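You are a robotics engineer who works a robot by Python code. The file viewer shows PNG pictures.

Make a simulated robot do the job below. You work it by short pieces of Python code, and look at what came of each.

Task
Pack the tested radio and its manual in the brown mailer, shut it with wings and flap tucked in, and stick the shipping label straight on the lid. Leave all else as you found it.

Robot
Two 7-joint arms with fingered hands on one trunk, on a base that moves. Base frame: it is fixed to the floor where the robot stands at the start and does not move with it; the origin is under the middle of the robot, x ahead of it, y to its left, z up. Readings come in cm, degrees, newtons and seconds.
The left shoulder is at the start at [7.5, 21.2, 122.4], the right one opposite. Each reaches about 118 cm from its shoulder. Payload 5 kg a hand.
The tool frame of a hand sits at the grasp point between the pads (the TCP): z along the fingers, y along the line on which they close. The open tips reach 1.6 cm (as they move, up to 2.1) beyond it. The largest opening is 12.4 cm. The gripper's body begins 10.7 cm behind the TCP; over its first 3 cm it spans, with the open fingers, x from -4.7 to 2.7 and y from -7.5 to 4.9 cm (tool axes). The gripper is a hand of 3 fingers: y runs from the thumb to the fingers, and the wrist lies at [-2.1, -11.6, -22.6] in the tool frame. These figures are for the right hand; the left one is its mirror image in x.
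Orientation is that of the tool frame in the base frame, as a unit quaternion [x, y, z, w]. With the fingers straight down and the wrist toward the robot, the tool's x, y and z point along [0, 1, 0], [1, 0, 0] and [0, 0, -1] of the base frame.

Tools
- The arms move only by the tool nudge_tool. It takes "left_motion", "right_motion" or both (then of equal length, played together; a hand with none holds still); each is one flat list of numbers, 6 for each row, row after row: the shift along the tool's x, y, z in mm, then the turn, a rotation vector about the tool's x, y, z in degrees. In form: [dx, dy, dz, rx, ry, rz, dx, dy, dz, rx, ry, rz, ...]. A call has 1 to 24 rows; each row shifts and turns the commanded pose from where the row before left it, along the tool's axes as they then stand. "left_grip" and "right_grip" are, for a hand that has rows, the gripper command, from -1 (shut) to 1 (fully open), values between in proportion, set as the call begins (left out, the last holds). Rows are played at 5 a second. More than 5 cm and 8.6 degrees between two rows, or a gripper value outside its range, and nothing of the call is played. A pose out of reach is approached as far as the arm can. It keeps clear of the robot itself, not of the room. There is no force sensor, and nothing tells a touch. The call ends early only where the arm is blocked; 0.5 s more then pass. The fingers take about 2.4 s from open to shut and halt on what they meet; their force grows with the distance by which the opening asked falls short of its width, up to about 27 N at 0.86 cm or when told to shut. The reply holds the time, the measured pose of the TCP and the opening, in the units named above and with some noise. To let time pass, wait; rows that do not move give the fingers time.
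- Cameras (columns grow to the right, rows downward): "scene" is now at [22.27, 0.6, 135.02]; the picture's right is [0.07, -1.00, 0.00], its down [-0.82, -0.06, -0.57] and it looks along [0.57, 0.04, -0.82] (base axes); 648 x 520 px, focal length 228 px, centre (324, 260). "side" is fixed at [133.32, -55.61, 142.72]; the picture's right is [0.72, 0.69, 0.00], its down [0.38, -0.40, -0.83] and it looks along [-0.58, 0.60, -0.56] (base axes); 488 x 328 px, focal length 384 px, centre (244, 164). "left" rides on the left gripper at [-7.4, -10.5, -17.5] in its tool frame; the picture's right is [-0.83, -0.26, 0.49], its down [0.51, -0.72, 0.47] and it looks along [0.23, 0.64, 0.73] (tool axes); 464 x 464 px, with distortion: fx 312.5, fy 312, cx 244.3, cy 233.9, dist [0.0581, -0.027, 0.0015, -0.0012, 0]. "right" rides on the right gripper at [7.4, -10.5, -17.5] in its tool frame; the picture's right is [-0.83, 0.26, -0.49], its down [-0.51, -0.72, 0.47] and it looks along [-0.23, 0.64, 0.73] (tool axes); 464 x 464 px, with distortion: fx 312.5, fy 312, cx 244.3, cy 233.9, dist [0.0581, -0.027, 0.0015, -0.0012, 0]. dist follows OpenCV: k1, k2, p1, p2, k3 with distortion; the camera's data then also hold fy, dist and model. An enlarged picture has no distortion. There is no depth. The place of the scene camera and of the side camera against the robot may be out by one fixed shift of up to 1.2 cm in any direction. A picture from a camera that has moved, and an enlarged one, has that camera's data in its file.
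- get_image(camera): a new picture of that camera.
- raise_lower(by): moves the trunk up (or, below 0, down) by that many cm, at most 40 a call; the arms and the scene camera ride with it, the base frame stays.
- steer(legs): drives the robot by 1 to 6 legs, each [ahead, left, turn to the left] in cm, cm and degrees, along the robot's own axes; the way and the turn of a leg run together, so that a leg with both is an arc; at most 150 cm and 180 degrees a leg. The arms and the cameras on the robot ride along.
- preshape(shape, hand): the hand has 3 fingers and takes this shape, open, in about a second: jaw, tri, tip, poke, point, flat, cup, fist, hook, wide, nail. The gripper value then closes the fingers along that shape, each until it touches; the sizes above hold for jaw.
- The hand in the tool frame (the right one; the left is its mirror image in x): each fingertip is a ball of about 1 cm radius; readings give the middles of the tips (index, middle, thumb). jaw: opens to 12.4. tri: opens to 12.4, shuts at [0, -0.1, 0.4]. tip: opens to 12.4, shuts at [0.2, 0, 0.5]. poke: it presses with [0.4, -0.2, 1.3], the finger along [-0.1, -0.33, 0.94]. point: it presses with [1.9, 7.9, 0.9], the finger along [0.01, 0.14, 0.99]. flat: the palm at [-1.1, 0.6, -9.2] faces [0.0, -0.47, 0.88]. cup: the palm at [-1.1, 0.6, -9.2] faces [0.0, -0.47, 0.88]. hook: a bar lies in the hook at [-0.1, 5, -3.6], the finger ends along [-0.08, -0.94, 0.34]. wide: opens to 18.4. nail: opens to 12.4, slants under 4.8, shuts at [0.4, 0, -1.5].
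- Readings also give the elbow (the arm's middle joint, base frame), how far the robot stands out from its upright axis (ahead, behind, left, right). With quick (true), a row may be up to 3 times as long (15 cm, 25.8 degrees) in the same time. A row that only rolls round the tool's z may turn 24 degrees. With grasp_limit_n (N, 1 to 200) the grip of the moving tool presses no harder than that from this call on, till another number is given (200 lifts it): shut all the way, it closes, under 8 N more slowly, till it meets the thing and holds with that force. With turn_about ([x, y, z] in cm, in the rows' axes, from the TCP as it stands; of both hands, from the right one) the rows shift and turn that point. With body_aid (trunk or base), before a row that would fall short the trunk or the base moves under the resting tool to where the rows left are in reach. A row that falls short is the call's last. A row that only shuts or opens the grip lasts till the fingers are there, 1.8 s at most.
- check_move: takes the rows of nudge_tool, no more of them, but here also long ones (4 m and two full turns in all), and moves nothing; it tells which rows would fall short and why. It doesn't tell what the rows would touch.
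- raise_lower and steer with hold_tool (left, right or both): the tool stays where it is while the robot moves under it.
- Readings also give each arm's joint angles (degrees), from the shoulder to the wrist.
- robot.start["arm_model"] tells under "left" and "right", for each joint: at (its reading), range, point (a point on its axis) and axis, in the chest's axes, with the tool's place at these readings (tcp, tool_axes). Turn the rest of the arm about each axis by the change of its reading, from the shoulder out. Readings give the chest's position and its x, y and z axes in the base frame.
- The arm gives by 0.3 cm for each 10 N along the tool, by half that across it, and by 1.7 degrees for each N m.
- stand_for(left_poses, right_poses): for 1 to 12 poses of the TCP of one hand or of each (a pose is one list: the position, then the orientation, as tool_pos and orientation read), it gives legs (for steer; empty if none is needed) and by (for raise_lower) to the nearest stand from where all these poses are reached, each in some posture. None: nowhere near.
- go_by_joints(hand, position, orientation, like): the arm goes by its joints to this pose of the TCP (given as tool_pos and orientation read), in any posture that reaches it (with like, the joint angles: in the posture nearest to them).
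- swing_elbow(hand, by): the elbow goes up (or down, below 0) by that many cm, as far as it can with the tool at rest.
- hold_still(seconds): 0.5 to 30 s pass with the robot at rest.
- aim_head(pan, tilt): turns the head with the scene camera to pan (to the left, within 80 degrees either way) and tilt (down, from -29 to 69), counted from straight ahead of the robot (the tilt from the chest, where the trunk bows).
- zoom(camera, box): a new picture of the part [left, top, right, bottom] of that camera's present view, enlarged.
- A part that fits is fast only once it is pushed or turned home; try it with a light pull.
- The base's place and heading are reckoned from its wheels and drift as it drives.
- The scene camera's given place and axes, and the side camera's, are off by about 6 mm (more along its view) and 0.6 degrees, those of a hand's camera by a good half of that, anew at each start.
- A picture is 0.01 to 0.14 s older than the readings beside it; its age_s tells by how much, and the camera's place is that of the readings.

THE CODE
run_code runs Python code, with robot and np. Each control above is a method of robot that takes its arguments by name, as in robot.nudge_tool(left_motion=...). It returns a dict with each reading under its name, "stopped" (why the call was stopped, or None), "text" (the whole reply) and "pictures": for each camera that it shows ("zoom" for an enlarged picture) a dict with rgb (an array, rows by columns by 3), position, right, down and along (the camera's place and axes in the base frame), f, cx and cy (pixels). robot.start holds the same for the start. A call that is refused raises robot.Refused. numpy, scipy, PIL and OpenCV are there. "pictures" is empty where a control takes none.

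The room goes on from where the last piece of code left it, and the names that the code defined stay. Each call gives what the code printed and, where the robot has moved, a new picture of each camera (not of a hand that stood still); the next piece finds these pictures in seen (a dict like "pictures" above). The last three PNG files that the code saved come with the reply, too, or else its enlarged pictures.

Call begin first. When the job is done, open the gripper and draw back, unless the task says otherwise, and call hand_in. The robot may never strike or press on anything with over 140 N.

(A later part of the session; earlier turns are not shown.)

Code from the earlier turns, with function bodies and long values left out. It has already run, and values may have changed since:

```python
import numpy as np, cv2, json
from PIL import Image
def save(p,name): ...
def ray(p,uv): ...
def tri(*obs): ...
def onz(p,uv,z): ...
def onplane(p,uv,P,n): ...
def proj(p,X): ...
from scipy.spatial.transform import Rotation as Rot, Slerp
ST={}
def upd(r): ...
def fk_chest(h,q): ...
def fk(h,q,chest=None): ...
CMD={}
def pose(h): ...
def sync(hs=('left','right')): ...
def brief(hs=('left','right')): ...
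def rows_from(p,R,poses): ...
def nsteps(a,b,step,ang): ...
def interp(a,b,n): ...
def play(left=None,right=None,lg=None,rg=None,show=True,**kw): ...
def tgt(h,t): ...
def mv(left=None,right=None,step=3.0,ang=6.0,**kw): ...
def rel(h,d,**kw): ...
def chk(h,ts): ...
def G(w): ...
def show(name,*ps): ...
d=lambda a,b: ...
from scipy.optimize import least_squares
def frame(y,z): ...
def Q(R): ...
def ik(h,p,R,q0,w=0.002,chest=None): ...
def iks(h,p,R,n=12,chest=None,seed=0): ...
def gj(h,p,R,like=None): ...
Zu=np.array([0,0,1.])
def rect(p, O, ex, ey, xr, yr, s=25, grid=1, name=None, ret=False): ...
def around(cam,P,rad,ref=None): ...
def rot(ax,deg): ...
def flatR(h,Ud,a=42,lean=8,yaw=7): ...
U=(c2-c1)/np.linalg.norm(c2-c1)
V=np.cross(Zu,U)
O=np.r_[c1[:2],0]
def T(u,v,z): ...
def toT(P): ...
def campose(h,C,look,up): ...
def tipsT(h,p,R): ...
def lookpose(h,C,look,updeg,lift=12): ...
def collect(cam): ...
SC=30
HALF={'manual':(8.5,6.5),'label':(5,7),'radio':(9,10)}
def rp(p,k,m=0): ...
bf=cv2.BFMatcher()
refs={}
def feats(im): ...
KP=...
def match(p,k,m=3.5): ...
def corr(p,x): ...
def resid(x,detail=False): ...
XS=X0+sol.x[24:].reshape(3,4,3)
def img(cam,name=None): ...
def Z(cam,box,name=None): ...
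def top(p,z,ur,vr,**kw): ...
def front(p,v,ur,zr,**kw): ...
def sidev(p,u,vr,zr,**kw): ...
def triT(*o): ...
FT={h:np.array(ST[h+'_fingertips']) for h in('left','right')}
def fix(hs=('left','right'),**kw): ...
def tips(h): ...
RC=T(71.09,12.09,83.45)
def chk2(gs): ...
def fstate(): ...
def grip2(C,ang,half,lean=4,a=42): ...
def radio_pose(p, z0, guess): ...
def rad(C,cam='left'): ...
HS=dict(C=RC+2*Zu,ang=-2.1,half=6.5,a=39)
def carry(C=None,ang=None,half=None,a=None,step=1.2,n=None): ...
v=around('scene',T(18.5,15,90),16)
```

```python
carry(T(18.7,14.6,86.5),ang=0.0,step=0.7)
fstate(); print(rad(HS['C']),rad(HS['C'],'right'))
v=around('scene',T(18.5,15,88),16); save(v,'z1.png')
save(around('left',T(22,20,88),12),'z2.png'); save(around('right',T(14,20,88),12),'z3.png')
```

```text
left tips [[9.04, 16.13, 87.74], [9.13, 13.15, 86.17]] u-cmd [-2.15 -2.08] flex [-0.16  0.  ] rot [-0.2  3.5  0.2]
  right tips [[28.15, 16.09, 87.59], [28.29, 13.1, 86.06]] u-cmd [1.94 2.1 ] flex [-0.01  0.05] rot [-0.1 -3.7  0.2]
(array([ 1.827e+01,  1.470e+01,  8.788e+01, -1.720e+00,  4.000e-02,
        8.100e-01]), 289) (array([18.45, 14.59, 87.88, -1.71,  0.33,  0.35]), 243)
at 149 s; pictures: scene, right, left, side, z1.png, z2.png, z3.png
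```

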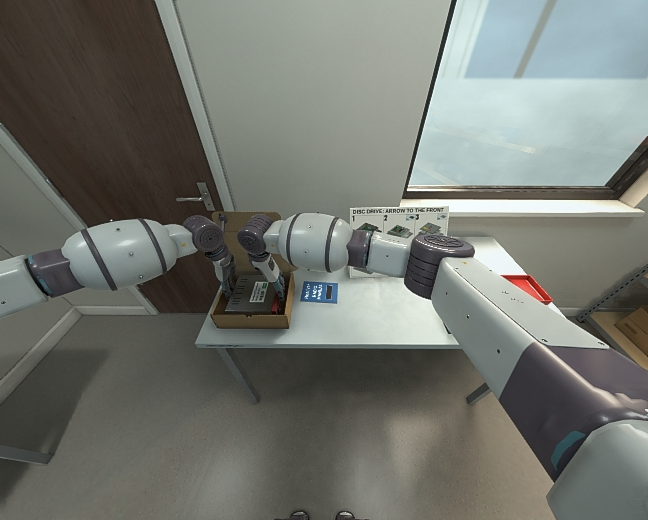

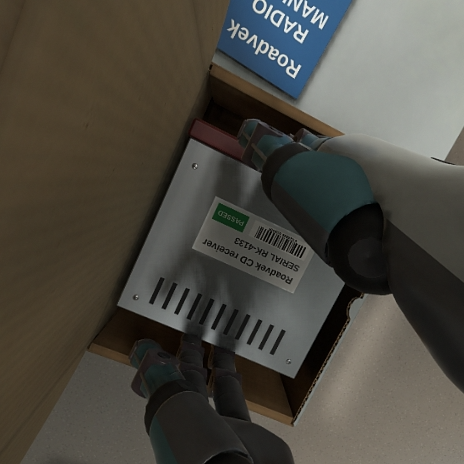

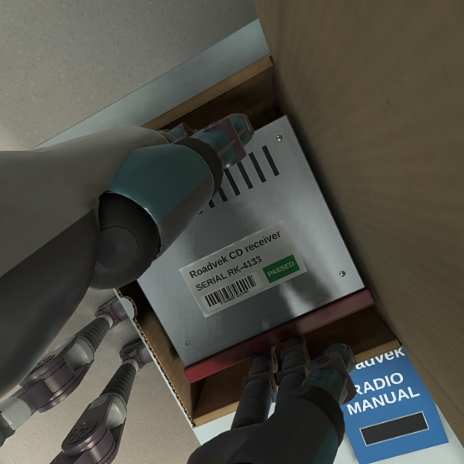

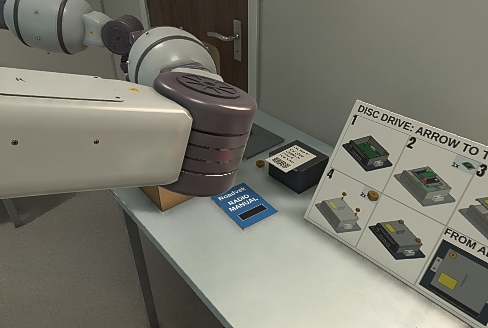

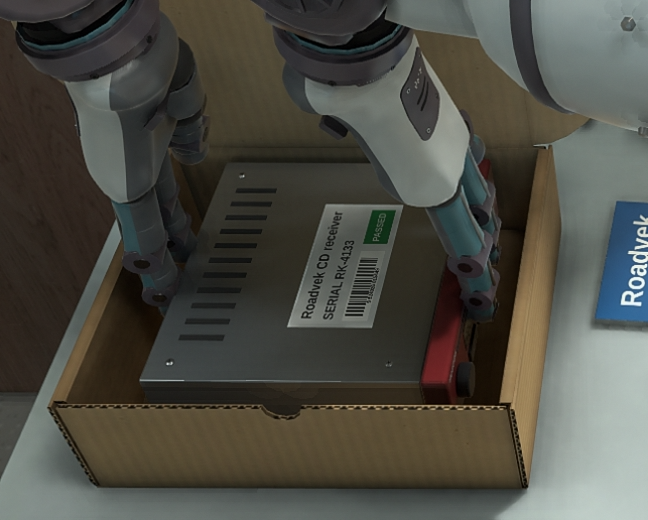

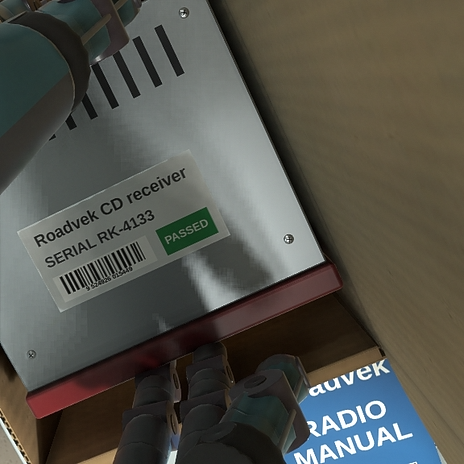

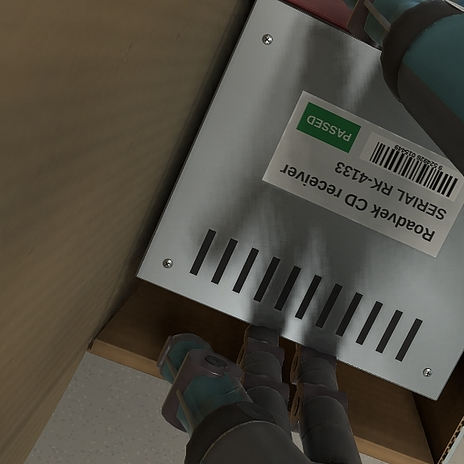

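```python
np.set_printoptions(suppress=True)
carry(T(18.7,15.2,84.6),ang=-0.2,step=0.4); print(rad(HS['C']))
carry(T(18.7,15.2,83.85),step=0.2); fstate(); print(rad(HS['C']))
carry(half=9.15,a=42,n=14); fstate(); print(rad(HS['C']),rad(HS['C'],'right'))
v=around('scene',T(18.5,15,88),16); save(v,'z1.png')
```

```text
(array([18.36, 15.35, 85.98, -2.22, -0.19,  0.13]), 276)
  left tips [[9.19, 16.78, 84.97], [9.22, 13.84, 83.39]] u-cmd [-2.01 -1.98] flex [-0.14 -0.02] rot [0.2 3.4 0.1]
  right tips [[28.14, 16.54, 85.15], [28.14, 13.52, 83.54]] u-cmd [1.92 1.96] flex [ 0.05 -0.01] rot [ 0.1 -3.7  0. ]
(array([18.21, 15.33, 85.38, -0.35, -0.18,  0.18]), 280)
  left tips [[8.38, 16.97, 84.63], [9.06, 13.98, 83.17]] u-cmd [-0.2   0.54] flex [-0.12  0.64] rot [ 0.1  0.3 -0.1]
  right tips [[28.7, 16.4, 85.04], [28.4, 13.32, 83.33]] u-cmd [-0.13 -0.47] flex [-0.01 -0.37] rot [ 0.2 -0.4  0.3]
(array([18.38, 15.4 , 85.19, -0.03, -0.36,  0.03]), 277) (array([18.58, 15.24, 85.31,  0.13,  0.05, -0.33]), 239)
at 158 s; pictures: scene, right, left, side, z1.png
```

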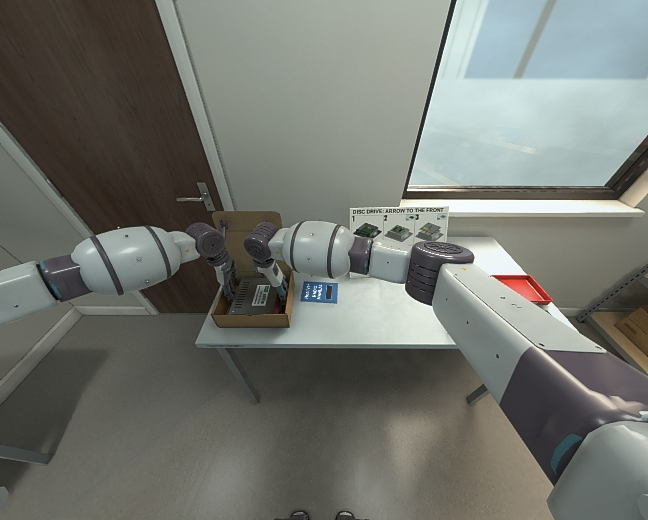

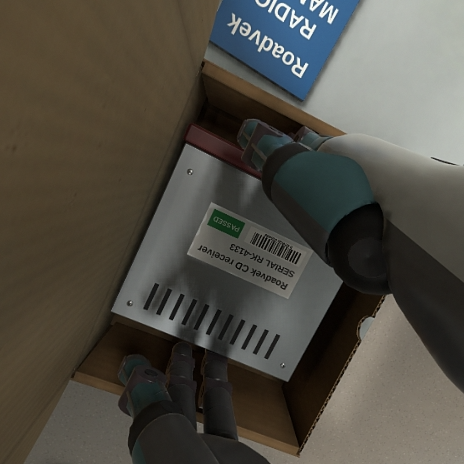

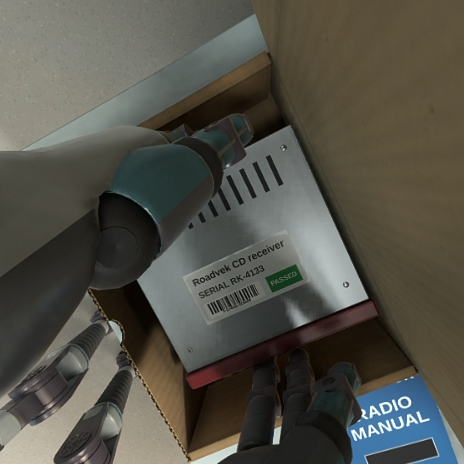

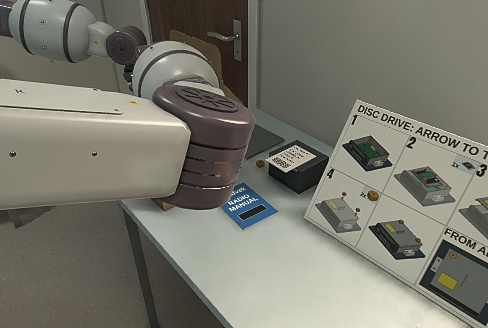

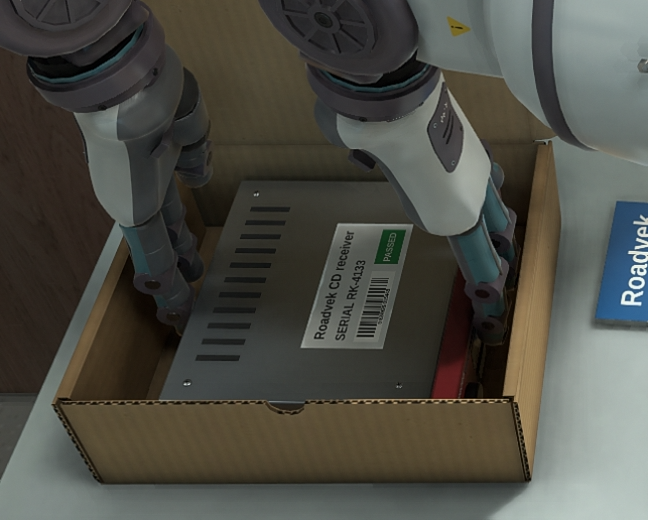

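```python
upd(robot.hold_still(seconds=2)); fstate()
carry(T(18.6,14.6,92),step=0.7); carry(T(18.6,5,100),half=20,step=2)
v=around('scene',T(18.5,15,88),16); top(v,88.3,(3,35),(2,28),s=30,name='z1.png'); print(rad(T(18.5,15.2,83.7),'scene'))
m1=around('scene',T(42,22,80.5),12); top(m1,80.5,(28,56),(10,32),s=30,name='z2.png')
```

```text
left tips [[8.48, 17.0, 84.62], [8.66, 13.99, 83.02]] u-cmd [-0.1   0.14] flex [-0.12  0.13] rot [ 0.3 -0.1  0. ]
  right tips [[28.66, 16.43, 85.0], [28.69, 13.33, 83.35]] u-cmd [-0.17 -0.18] flex [-0.01 -0.01] rot [0.2 0.  0.1]
(array([18.65, 15.37, 85.28,  0.01, -0.14, -0.18]), 167)
at 167 s; pictures: scene, right, left, side, z1.png, z2.png
```

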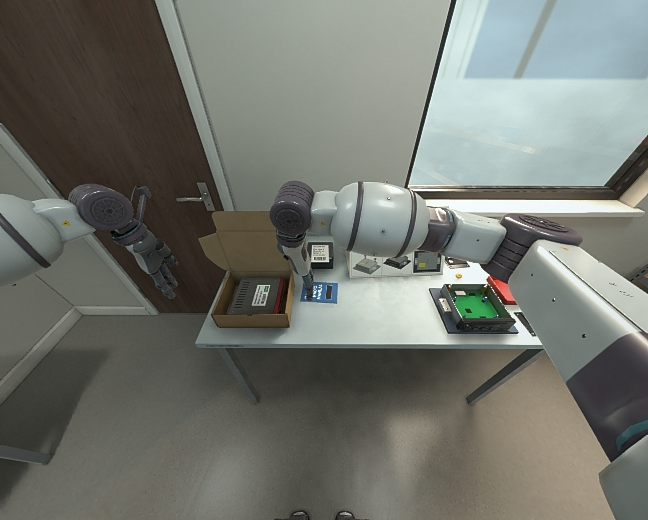

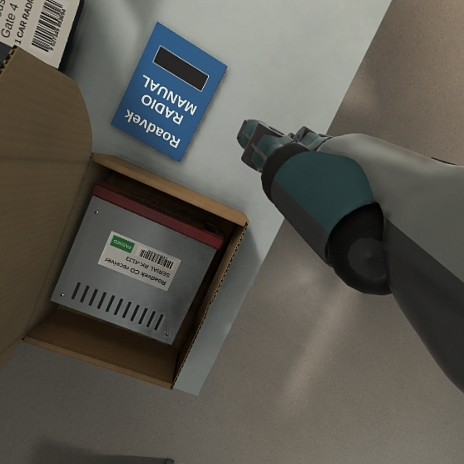

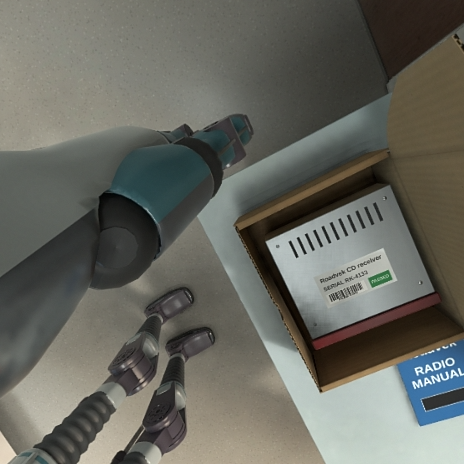

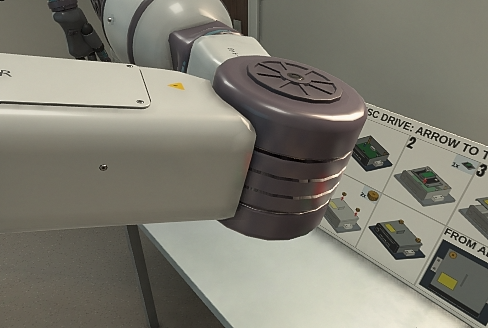

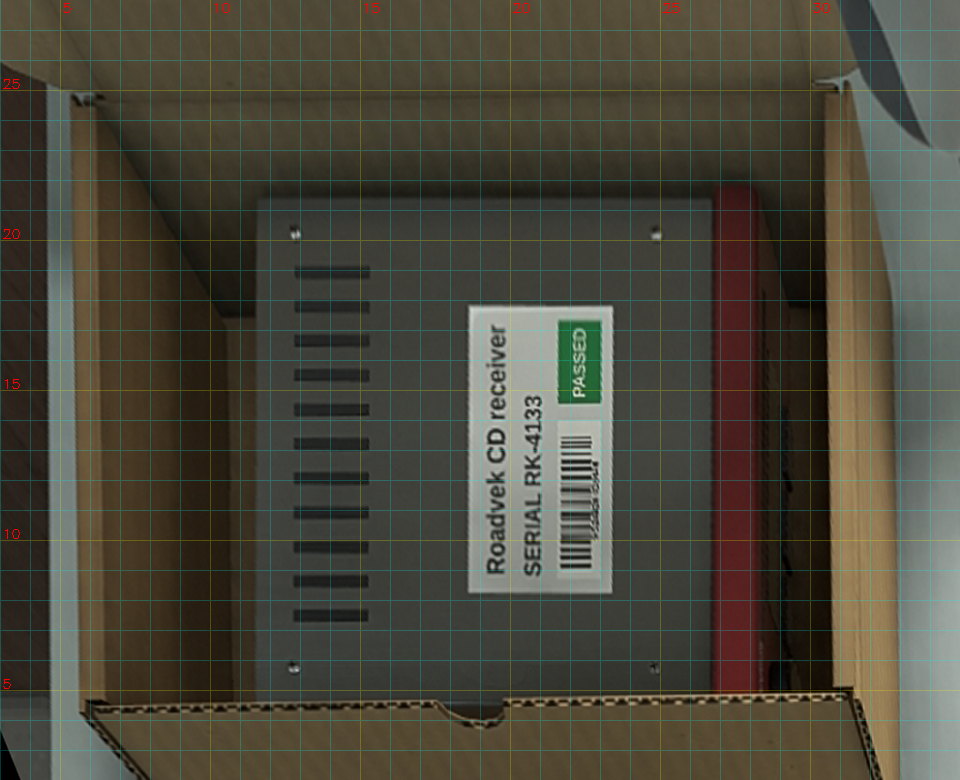

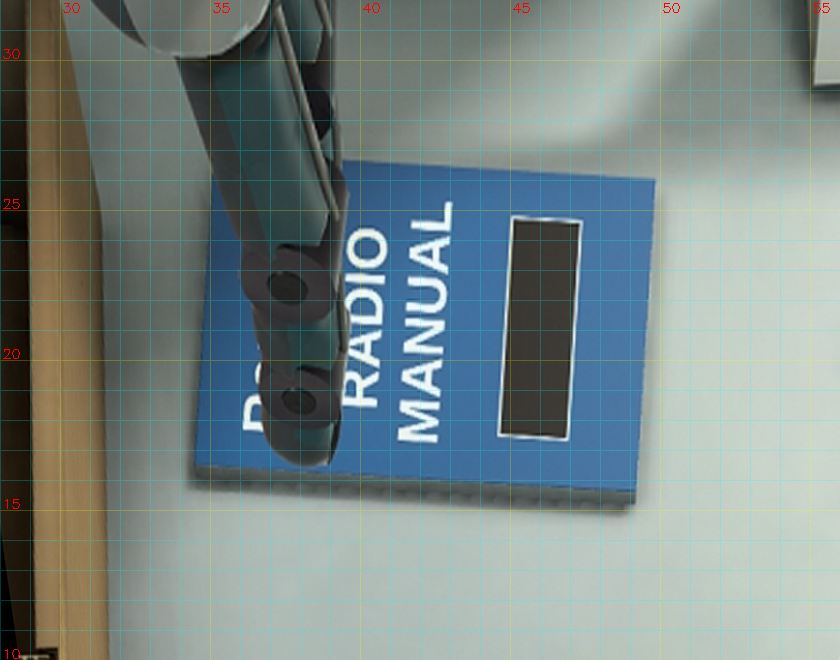

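```python
sync()
te=around('scene',T(45,0,80),12); top(te,80,(32,60),(-6,8),s=30,name='z1.png')
Rs=rot(U,-8)@frame(V,-Zu)
# roll so that index and middle tips are level
best=min(np.arange(-25,25,0.1),key=lambda a:abs(((rot(V,a)@Rs)@(FT['right'][0]-FT['right'][1]))[2])); Rs=rot(V,best)@Rs; print(best,(FT['right']@Rs.T@np.stack([U,V,Zu],1)).round(2))
def sl(P): return (np.array(P)-Rs@FT['right'][:2].mean(0),Rs)
Rm=frame(-Zu,V)
chk('right',[sl(T(46,15,100)),sl(T(42.2,20.8,81.5)),sl(T(48,1,81.5)),sl(T(48,1,100))])
print(ST['right_joint angles'])
for P,R in[(T(48,-2,80.25),Rm),(T(18.5,15,90.5),rot(U,-40)@Rm),(T(42,32,87.5),Rm)]:
    print([(round(m),q.round(0).tolist(),toT(e).round(0).tolist()) for m,q,e in iks('right',P,R,10)[:4]])
```

```text
-12.699999999999825 [[-1.88 12.12  0.92]
 [ 1.28 13.25  0.92]
 [-6.05  7.65  3.58]]
every row is in reach
right fingertips at the last pose, as now bent (base frame): [[85.1, -24.4, 100.0], [88.5, -23.7, 99.9], [80.3, -28.2, 102.5]]
[84.0, 24.4, -81.7, 110.7, -105.8, 85.3, 2.0]
[(30, [14.0, 28.0, -61.0, 114.0, -32.0, -71.0, -107.0], [85.0, -45.0, 94.0]), (30, [41.0, 34.0, -93.0, 114.0, -22.0, -83.0, -84.0], [89.0, -28.0, 102.0]), (30, [11.0, 27.0, -58.0, 114.0, -32.0, -69.0, -110.0], [84.0, -47.0, 93.0]), (30, [18.0, 30.0, -67.0, 114.0, -30.0, -73.0, -103.0], [87.0, -42.0, 95.0])]
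[(19, [71.0, -4.0, -84.0, 74.0, -130.0, 86.0, 77.0], [59.0, -8.0, 116.0]), (19, [67.0, -4.0, -78.0, 74.0, 44.0, -90.0, -106.0], [58.0, -10.0, 113.0]), (16, [59.0, -7.0, -67.0, 74.0, 32.0, -95.0, -113.0], [56.0, -13.0, 109.0]), (13, [98.0, -10.0, -122.0, 74.0, -95.0, 58.0, 89.0], [54.0, -4.0, 136.0])]
[(41, [62.0, 18.0, -84.0, 79.0, 3.0, -61.0, -97.0], [77.0, -13.0, 110.0]), (40, [57.0, 17.0, -77.0, 79.0, 0.0, -61.0, -102.0], [76.0, -15.0, 107.0]), (37, [48.0, 14.0, -63.0, 79.0, -6.0, -61.0, -114.0], [74.0, -19.0, 102.0]), (32, [41.0, 9.0, -49.0, 79.0, -11.0, -59.0, -124.0], [70.0, -23.0, 99.0])]
at 167 s; pictures: scene, side, z1.png
```

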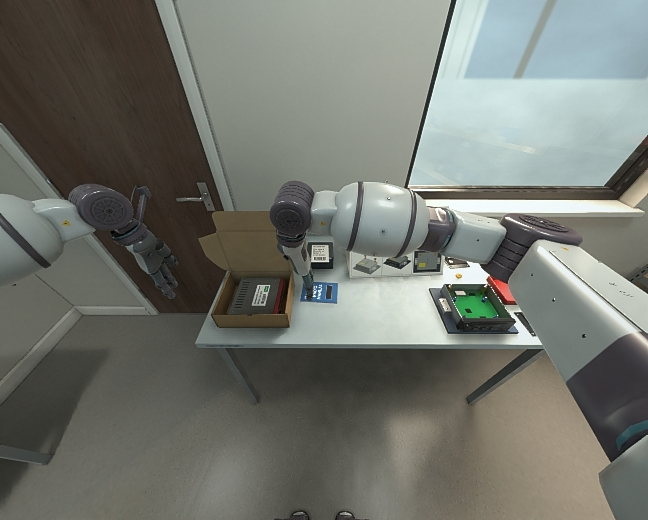

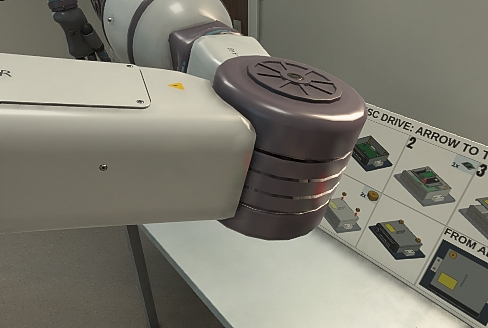

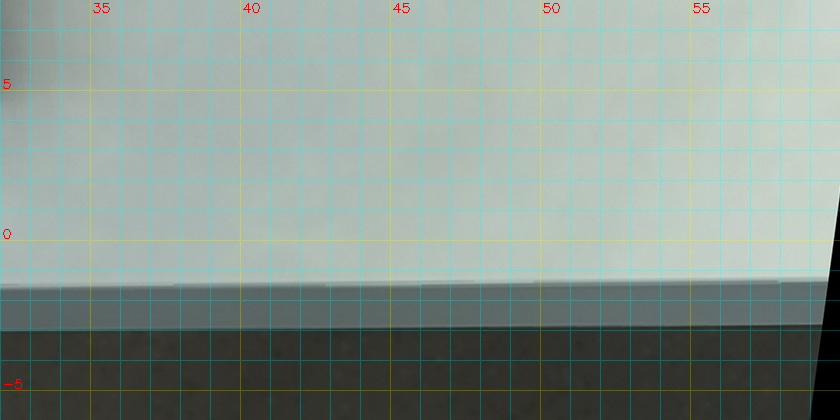

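```python
def flex(h):
    p,R=pose(h); f=np.array(ST[h+'_fingertips'])
    print(h,'tips',tips(h).tolist(),'tcp err',toT(O+p-CMD[h][0]).round(2),'rot',np.degrees(toT(O+Rot.from_matrix(R@CMD[h][1].T).as_rotvec())).round(1),'w',ST[h+'_gripper_width'])
mv(right=sl(T(47,14,100))); fix('right',show=False)
mv(right=sl(T(42.2,22,86))); fix('right',show=False)
mv(right=sl(T(42.2,22,82.3)),step=1,show=False); upd(robot.hold_still(seconds=0.6)); flex('right')
save(around('scene',T(42,20,83),13),'z1.png')
```

```text
right pos [ 86.02 -23.81  99.07] err [-0.15 -0.02 -0.01] [-0.  -0.2  0.2] w 11.87 q [98.2, 30.1, -110.2, 122.2, -128.9, 88.2, -84.8] elb [122.81, -38.74, 136.22]
 t 171.4 stopped None chest [74.51, -76.95, 137.75]
right pos [ 83.   -14.98  85.26] err [0.3  0.15 0.18] [-0.1 -0.2  0.1] w 11.87 q [88.3, 20.8, -113.6, 100.2, -135.6, 77.6, -88.4] elb [116.37, -35.84, 128.32]
 t 174.2 stopped None chest [74.51, -76.96, 137.76]
right tips [[40.41, 21.38, 82.39], [43.69, 22.62, 82.29], [36.29, 16.97, 84.99]] tcp err [-0.18  0.02 -0.02] rot [ 0.2  0.2 -0. ] w 11.87
at 177 s; pictures: scene, right, side, z1.png
```

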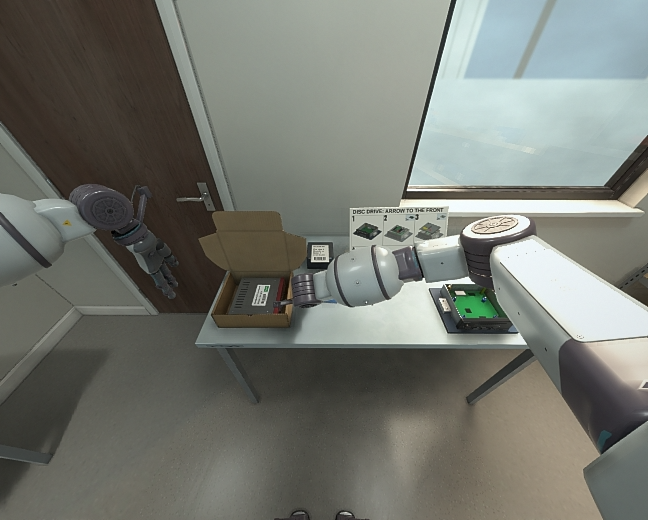

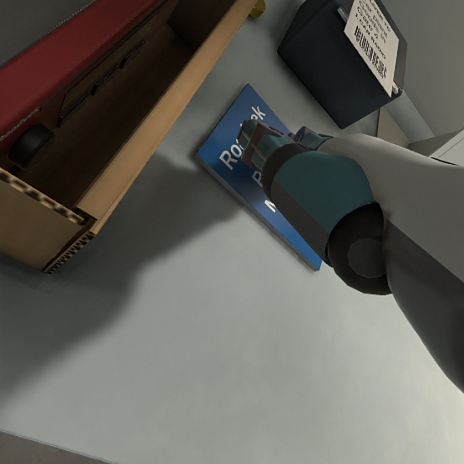

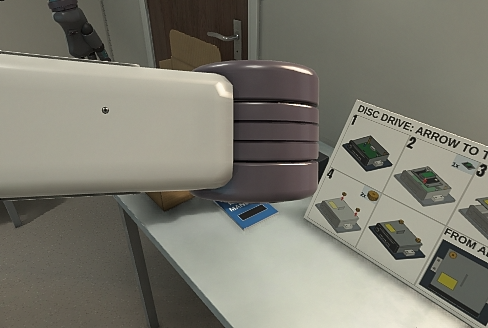

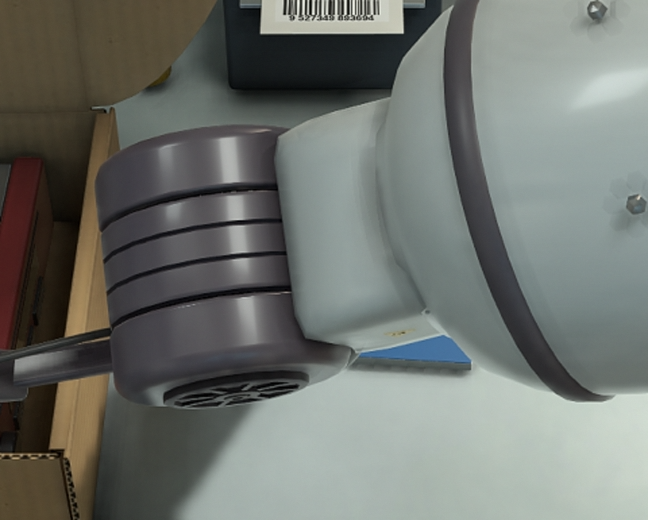

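```python
for z in(81.5,81.1,80.8):
    mv(right=sl(T(42.2,22,z)),step=0.3,show=False); upd(robot.hold_still(seconds=0.5)); flex('right')
mv(right=sl(T(44,16,80.8)),step=0.7,show=False); upd(robot.hold_still(seconds=0.5)); flex('right')
top(img('right'),80.5,(28,58),(-5,30),s=20,name='z1.png')
```

```text
right tips [[40.4, 21.3, 81.51], [43.67, 22.54, 81.42], [36.28, 16.87, 84.09]] tcp err [-0.16 -0.06 -0.14] rot [0.4 0.1 0.1] w 11.87
right tips [[40.52, 21.32, 81.51], [43.73, 22.5, 81.47], [36.37, 16.65, 84.12]] tcp err [-0.09 -0.25  0.23] rot [0.9 0.1 0. ] w 0.0
right tips [[40.43, 21.57, 81.37], [43.64, 22.75, 81.34], [36.27, 16.96, 83.82]] tcp err [-0.21  0.08  0.16] rot [ 1.4  0.1 -0.1] w 0.0
right tips [[42.37, 15.57, 81.49], [45.65, 16.73, 81.55], [38.25, 10.9, 83.89]] tcp err [0.   0.07 0.17] rot [1.8 0.2 0.1] w 0.0
at 184 s; pictures: scene, right, side, z1.png
```

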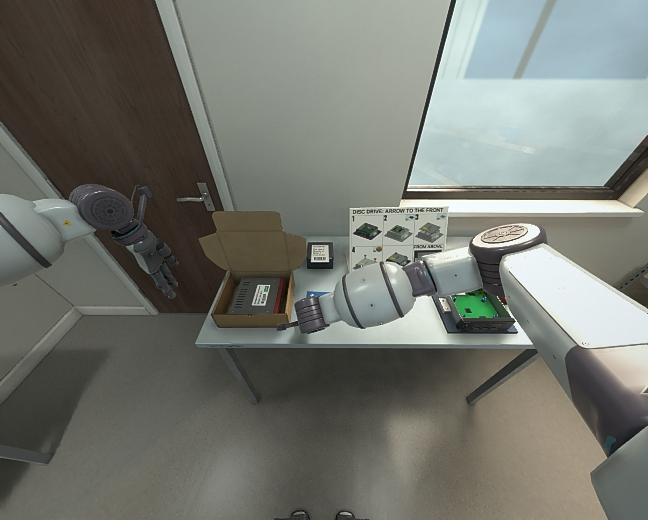

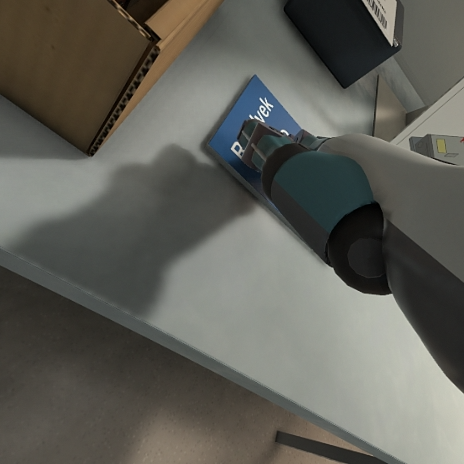

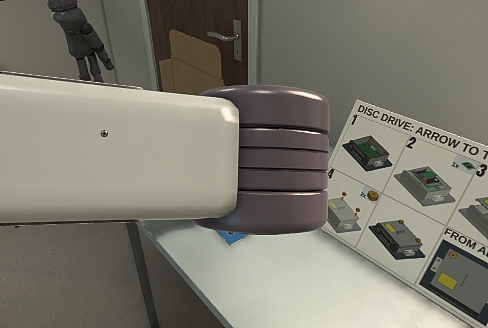

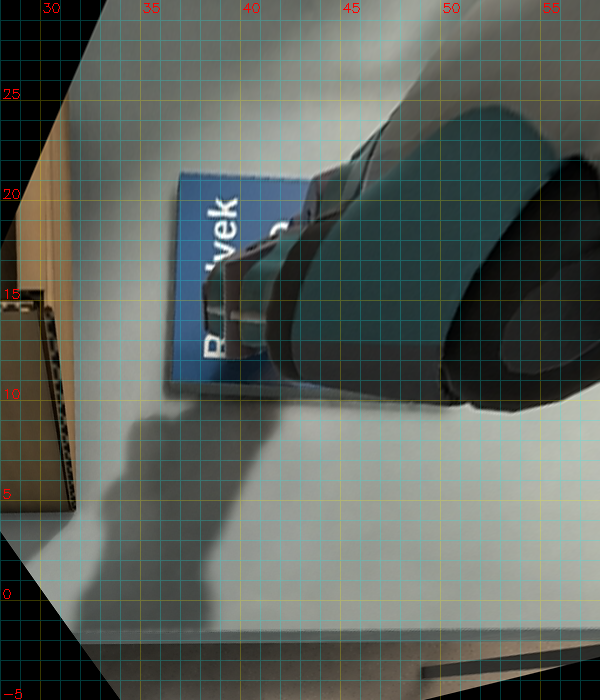

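```python
Rs=rot(Zu,3)@Rs
mv(right=sl(T(48,0.6,80.85)),step=0.8,show=False); upd(robot.hold_still(seconds=0.5)); flex('right')
top(img('right'),80.5,(33,63),(-12,15),s=20,name='z1.png')
mv(right=sl(T(48,0.6,84)),step=0.5,show=False)
mv(right=sl(T(66,-2,100)),show=False); upd(robot.hold_still(seconds=0.5)); brief('right')
m1=around('scene',T(48,0,80.5),12); top(m1,80.5,(34,62),(-10,10),s=30,name='z2.png')
```

```text
right tips [[46.13, 0.01, 81.44], [49.3, 1.4, 81.4], [42.22, -4.62, 84.05]] tcp err [-0.32  0.27  0.23] rot [2.  0.5 0.2] w 11.9
right pos [ 97.63 -40.6   93.94] err [-5.42  2.07 -5.14] [-0.2  0.2 -0.3] w 11.9 q [96.5, 49.0, -125.2, 143.8, -148.2, 87.6, -79.8] elb [134.45, -50.15, 134.23]
 t 194.0 stopped None chest [74.62, -76.84, 137.7]
at 194 s; pictures: scene, right, side, z1.png, z2.png
```

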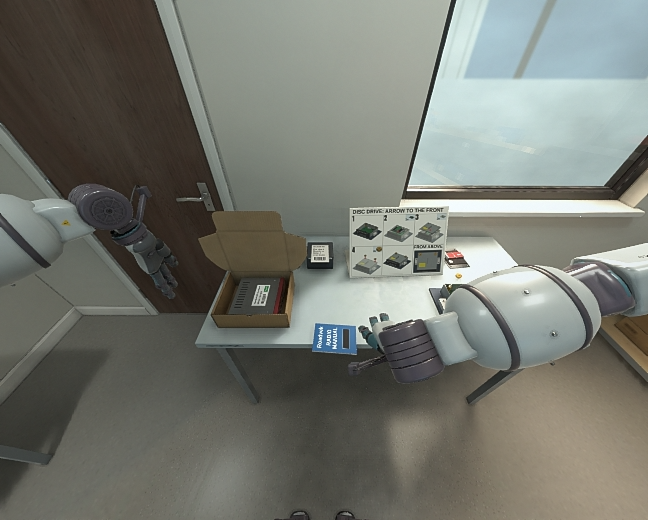

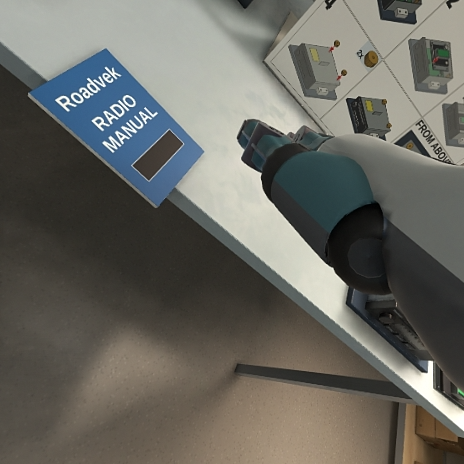

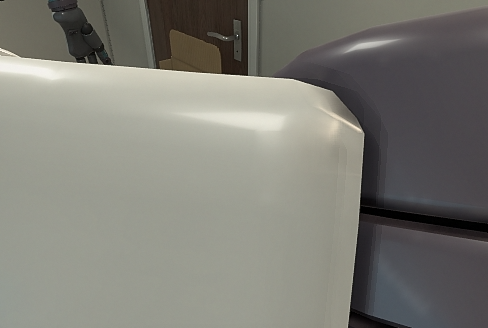

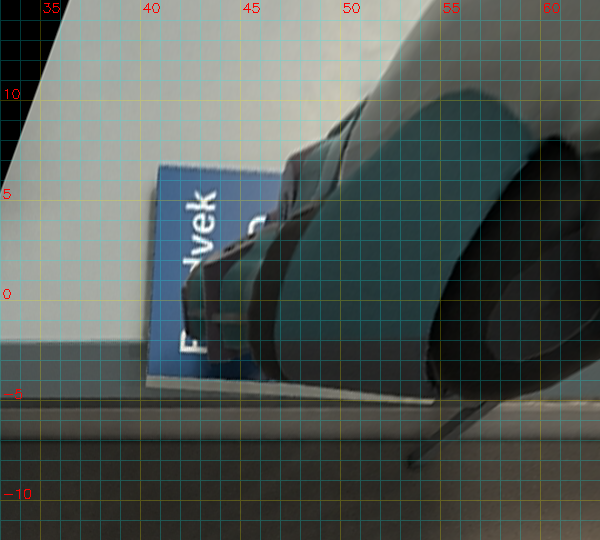

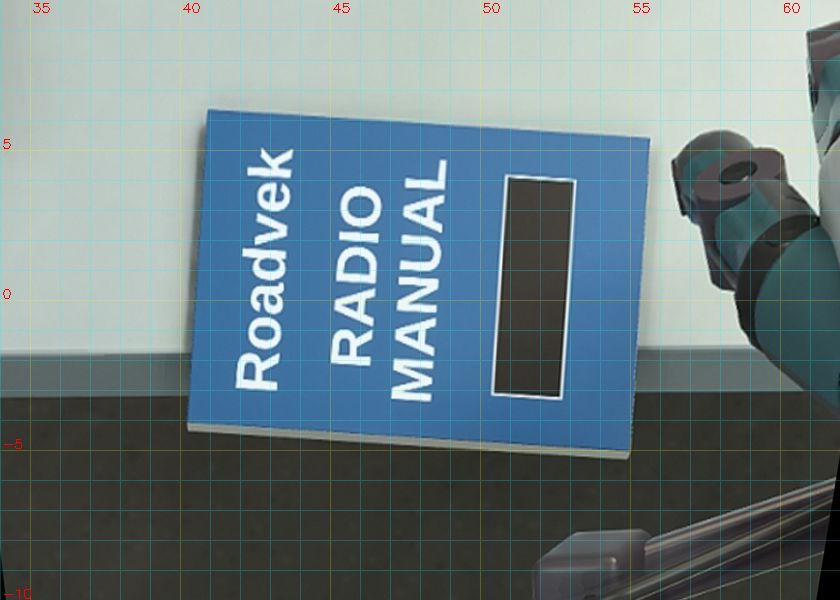

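```python
_play=play
def play(left=None,right=None,tol=1.2,**kw):
    r=_play(left=left,right=right,**kw)
    for h,s in(('left',left),('right',right)):
        if s is not None and np.linalg.norm(pose(h)[0]-CMD[h][0])>tol:
            print('SHORT',h,r['text'][:300]); brief(h); sync(h); raise RuntimeError('short')
    return r
sync('right'); mv(right=(T(62,2,108),None),show=False)
upd(robot.preshape(shape='jaw',hand='right')); sync('right')
Rm=rot(Zu,-3.5)@rot(U,-6)@frame(-Zu,V)
q,e=ik('right',T(54,4,108),Rm,[60,40,-90,120,-10,-90,-80]); print(q.round(),e,toT(fk('right',q)[2][3]))
gj('right',T(54,4,108),Rm,like=q)
chk('right',[(T(48,-6,95),Rm),(T(47.5,-10,82),Rm),(T(47.6,-3.6,80.25),Rm)])
```

```text
[ 67.  42. -84. 138.  16. -99. -90.] 0.0004291408656780471 [ 94.73570774 -17.97654875 118.41256849]
right pos [ 93.25 -22.37 108.1 ] err [0. 0. 0.] [0. 0. 0.] w 12.4 q [66.9, 42.5, -83.2, 138.0, 16.4, -99.1, -90.8] elb [130.03, -50.41, 118.32]
 t 202.7 stopped None chest [74.57, -76.83, 137.73]
every row is in reach
right fingertips at the last pose, as now bent (base frame): [[86.5, -29.0, 73.0], [84.2, -28.3, 72.9], [85.9, -27.5, 87.4]]
at 203 s; pictures: scene, right, side
```

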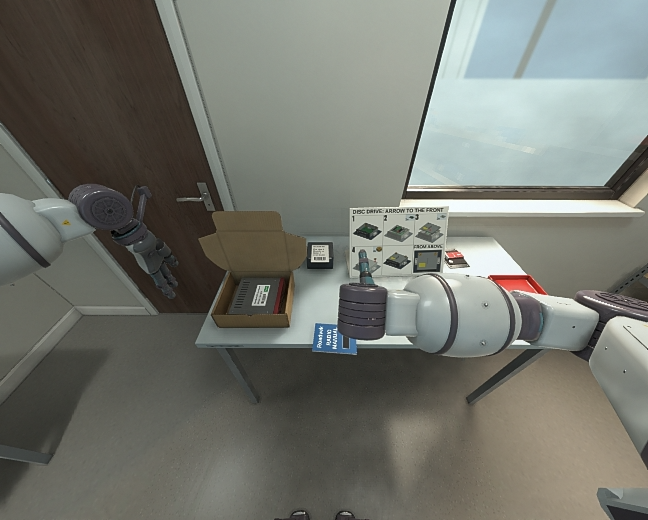

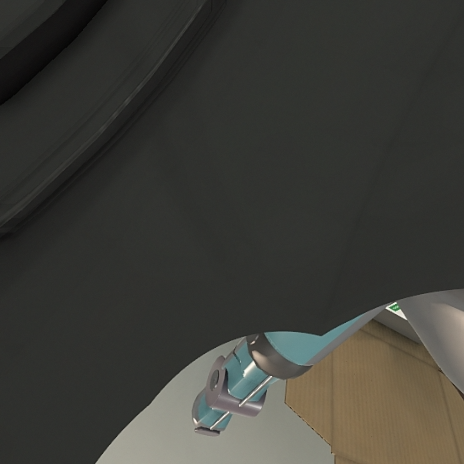

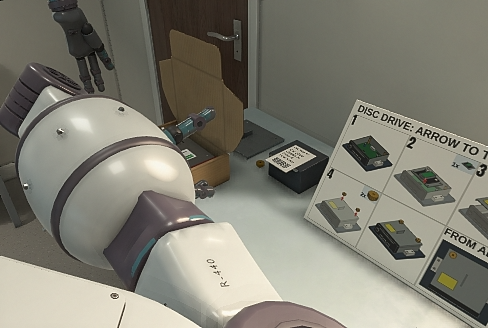

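```python
mv(right=(T(49,-5,96),Rm),rg=G(3.5)); mv(right=(T(47.3,-9.5,88),Rm),show=False); mv(right=(T(47.3,-9.5,80.3),Rm),step=2); fix('right'); flex('right'); print(ST['right_fingertips'])
save(around('left',T(47,-6,81),12) if 0<proj(img('left'),T(47,-6,81))[0][0]<464 else img('left'),'z1.png')
```

```text
right pos [ 86.77 -30.12  95.73] err [-0.08  0.17 -0.27] [ 0.3 -0.  -0.1] w 4.42 q [55.5, 34.7, -95.5, 134.5, -2.8, -102.8, -83.2] elb [124.26, -52.07, 109.54]
 t 204.3 stopped None chest [74.53, -76.82, 137.73]
right pos [ 84.37 -34.16  80.03] err [-0.09  0.31 -0.27] [ 0.3 -0.  -0.1] w 3.53 q [46.4, 30.9, -104.2, 119.4, -15.5, -94.1, -74.9] elb [121.05, -55.97, 103.39]
 t 206.9 stopped None chest [74.63, -76.83, 137.64]
right pos [ 84.5  -34.49  80.37] err [ 0.04 -0.02  0.07] [ 0.1  0.1 -0.1] w 3.53 q [46.3, 31.1, -104.2, 120.1, -15.5, -94.4, -75.1] elb [120.82, -56.11, 103.04]
 t 208.0 stopped None chest [74.63, -76.84, 137.64]
right tips [[48.22, -9.35, 77.68], [45.83, -9.19, 77.71], [47.45, -8.87, 83.18]] tcp err [ 0.05 -0.02  0.07] rot [ 0.1  0.2 -0.1] w 3.53
[[0.87, 2.65, 0.49], [-1.53, 2.63, 0.5], [0.05, -2.86, 0.36]]
at 208 s; pictures: scene, right, side, z1.png
```

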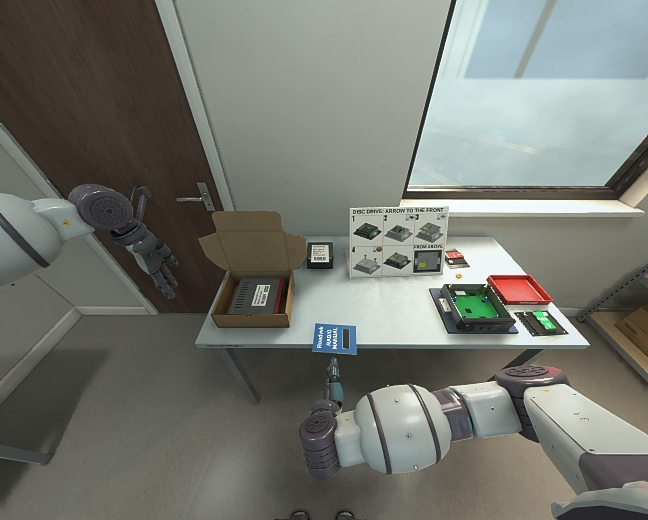

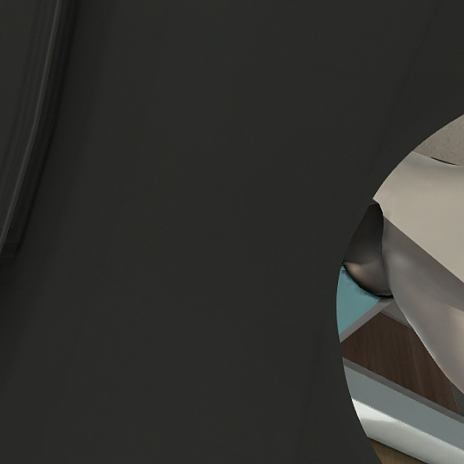

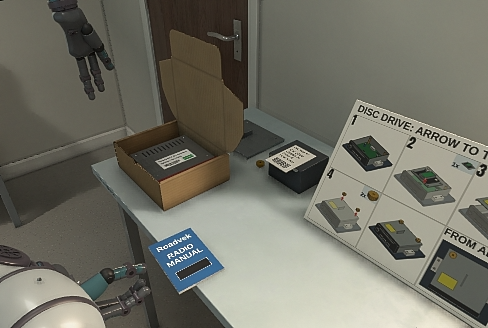

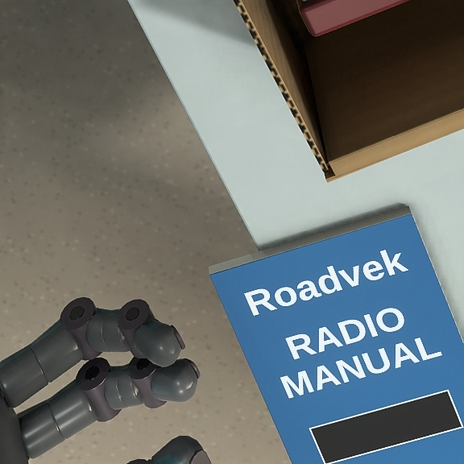

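```python
Rm=rot(Zu,-3.5)@frame(-Zu,V)
mv(right=(T(47.7,-3.45,80.2),Rm),step=1,show=False); upd(robot.hold_still(seconds=0.5)); flex('right')
def grip(h,g,lim=None,rows=1):
    kw={} if lim is None else dict(grasp_limit_n=lim)
    r=upd(robot.nudge_tool(**{h+'_motion':[0.0]*6*rows,h+'_grip':float(g)},**kw)); print(h,'w',ST[h+'_gripper_width'],ST[h+'_fingertips'],r['stopped'])
grip('right',-1,18); upd(robot.hold_still(seconds=0.6)); flex('right')
save(around('side',T(47,-3,81),10),'z1.png')
```

```text
right tips [[48.67, -2.93, 77.73], [46.28, -2.75, 77.75], [47.84, -3.01, 83.24]] tcp err [0.07 0.09 0.18] rot [ 0.1 -0.1 -0.5] w 3.53
right w 0.19 [[0.8, 0.9, 0.53], [-1.47, 0.9, 0.55], [0.05, -1.21, 0.3]] None
right tips [[48.68, -2.91, 79.54], [46.32, -2.72, 79.47], [47.83, -3.07, 81.58]] tcp err [0.06 0.09 0.17] rot [ 0.  0. -0.] w 0.13
at 213 s; pictures: scene, right, side, z1.png
```

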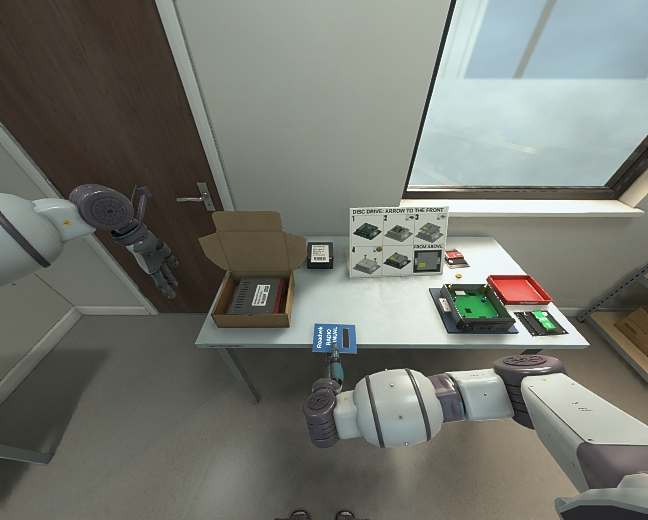

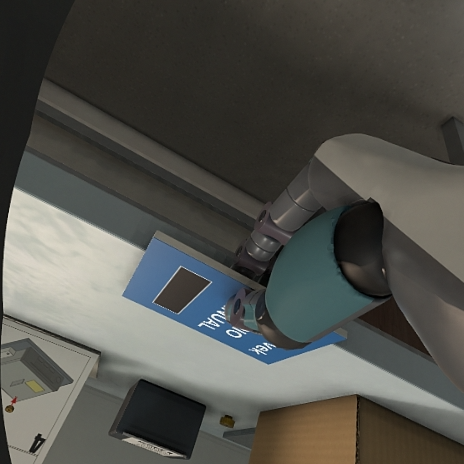

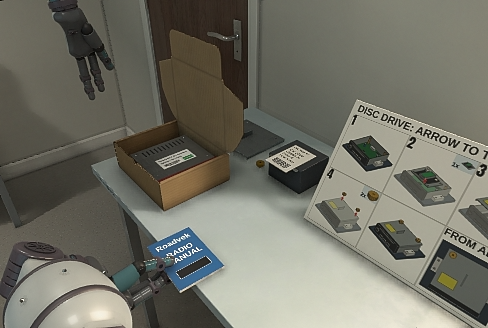

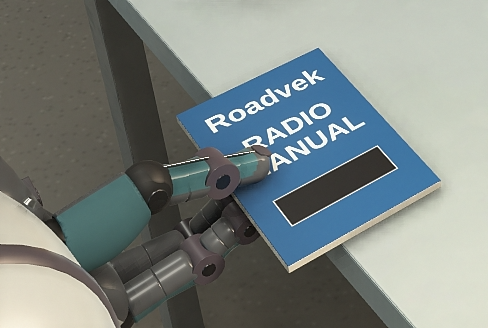

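```python
rel('right',3*Zu,step=0.6,show=False); upd(robot.hold_still(seconds=0.8)); flex('right')
save(around('side',T(47,-1,83),10),'z1.png')
Rb=rot(U,-38)@frame(-Zu,V)
chk('right',[(T(47,-3,97),None),(T(35,10,101),rot(U,-15)@frame(-Zu,V)),(T(18.5,13,98),Rb),(T(18.5,15,91),Rb)])
```

```text
right tips [[48.71, -2.98, 82.52], [46.36, -2.78, 82.45], [47.86, -3.13, 84.56]] tcp err [0.09 0.02 0.15] rot [ 0.1 -0.1 -0.5] w 0.12
every row is in reach
right fingertips at the last pose, as now bent (base frame): [[60.9, -5.9, 90.1], [58.5, -5.6, 90.0], [60.2, -4.7, 91.8]]
at 215 s; pictures: scene, right, side, z1.png
```

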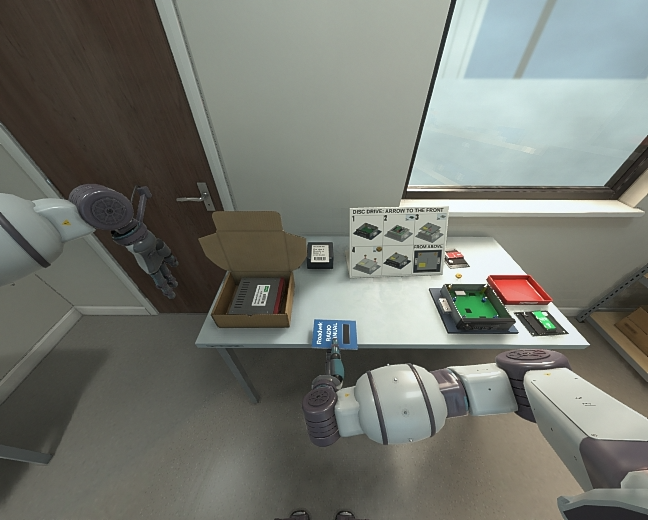

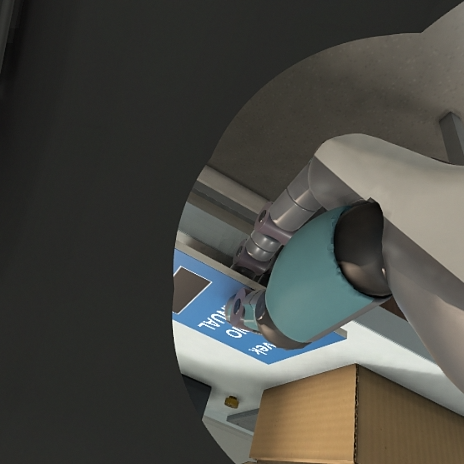

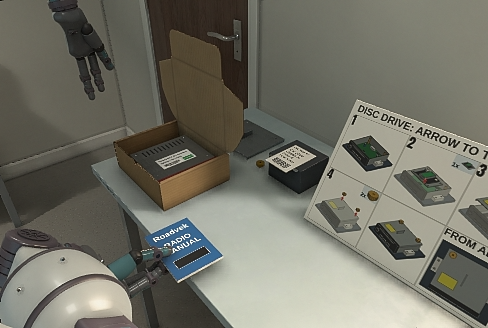

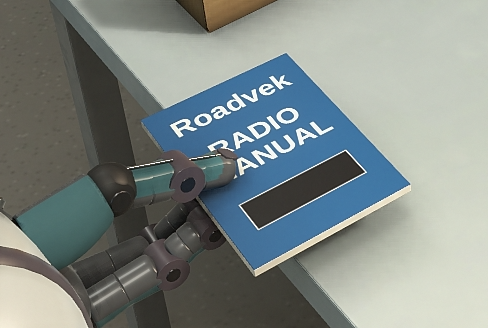

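```python
Rb=rot(U,-42)@frame(-Zu,V)
mv(right=(T(47,-3,97),None),step=2,show=False)
mv(right=(T(35,8,102),rot(U,-15)@frame(-Zu,V)),step=2,ang=4,show=False)
mv(right=(T(18.6,12,99),Rb),step=2,ang=4); fix('right',show=False)
mv(right=(T(18.6,14.0,92.6),Rb),step=1,show=False); upd(robot.hold_still(seconds=0.6)); flex('right')
save(around('left',T(18.5,14,88),13),'z1.png'); save(around('side',T(18.5,14,90),13),'z2.png')
```

```text
right pos [59.45 -8.64 98.76] err [-0.08  0.05 -0.24] [0.  0.  0.1] w 0.12 q [71.9, -3.0, -76.9, 82.2, 50.5, -97.3, -101.6] elb [96.45, -34.6, 117.05]
 t 221.6 stopped None chest [74.48, -76.79, 137.53]
right tips [[19.77, 13.75, 91.85], [17.41, 13.75, 91.77], [18.96, 14.98, 93.44]] tcp err [ 0.28 -0.07  0.21] rot [ 0.1 -0.  -0.4] w 0.12
at 225 s; pictures: scene, right, side, z1.png, z2.png
```

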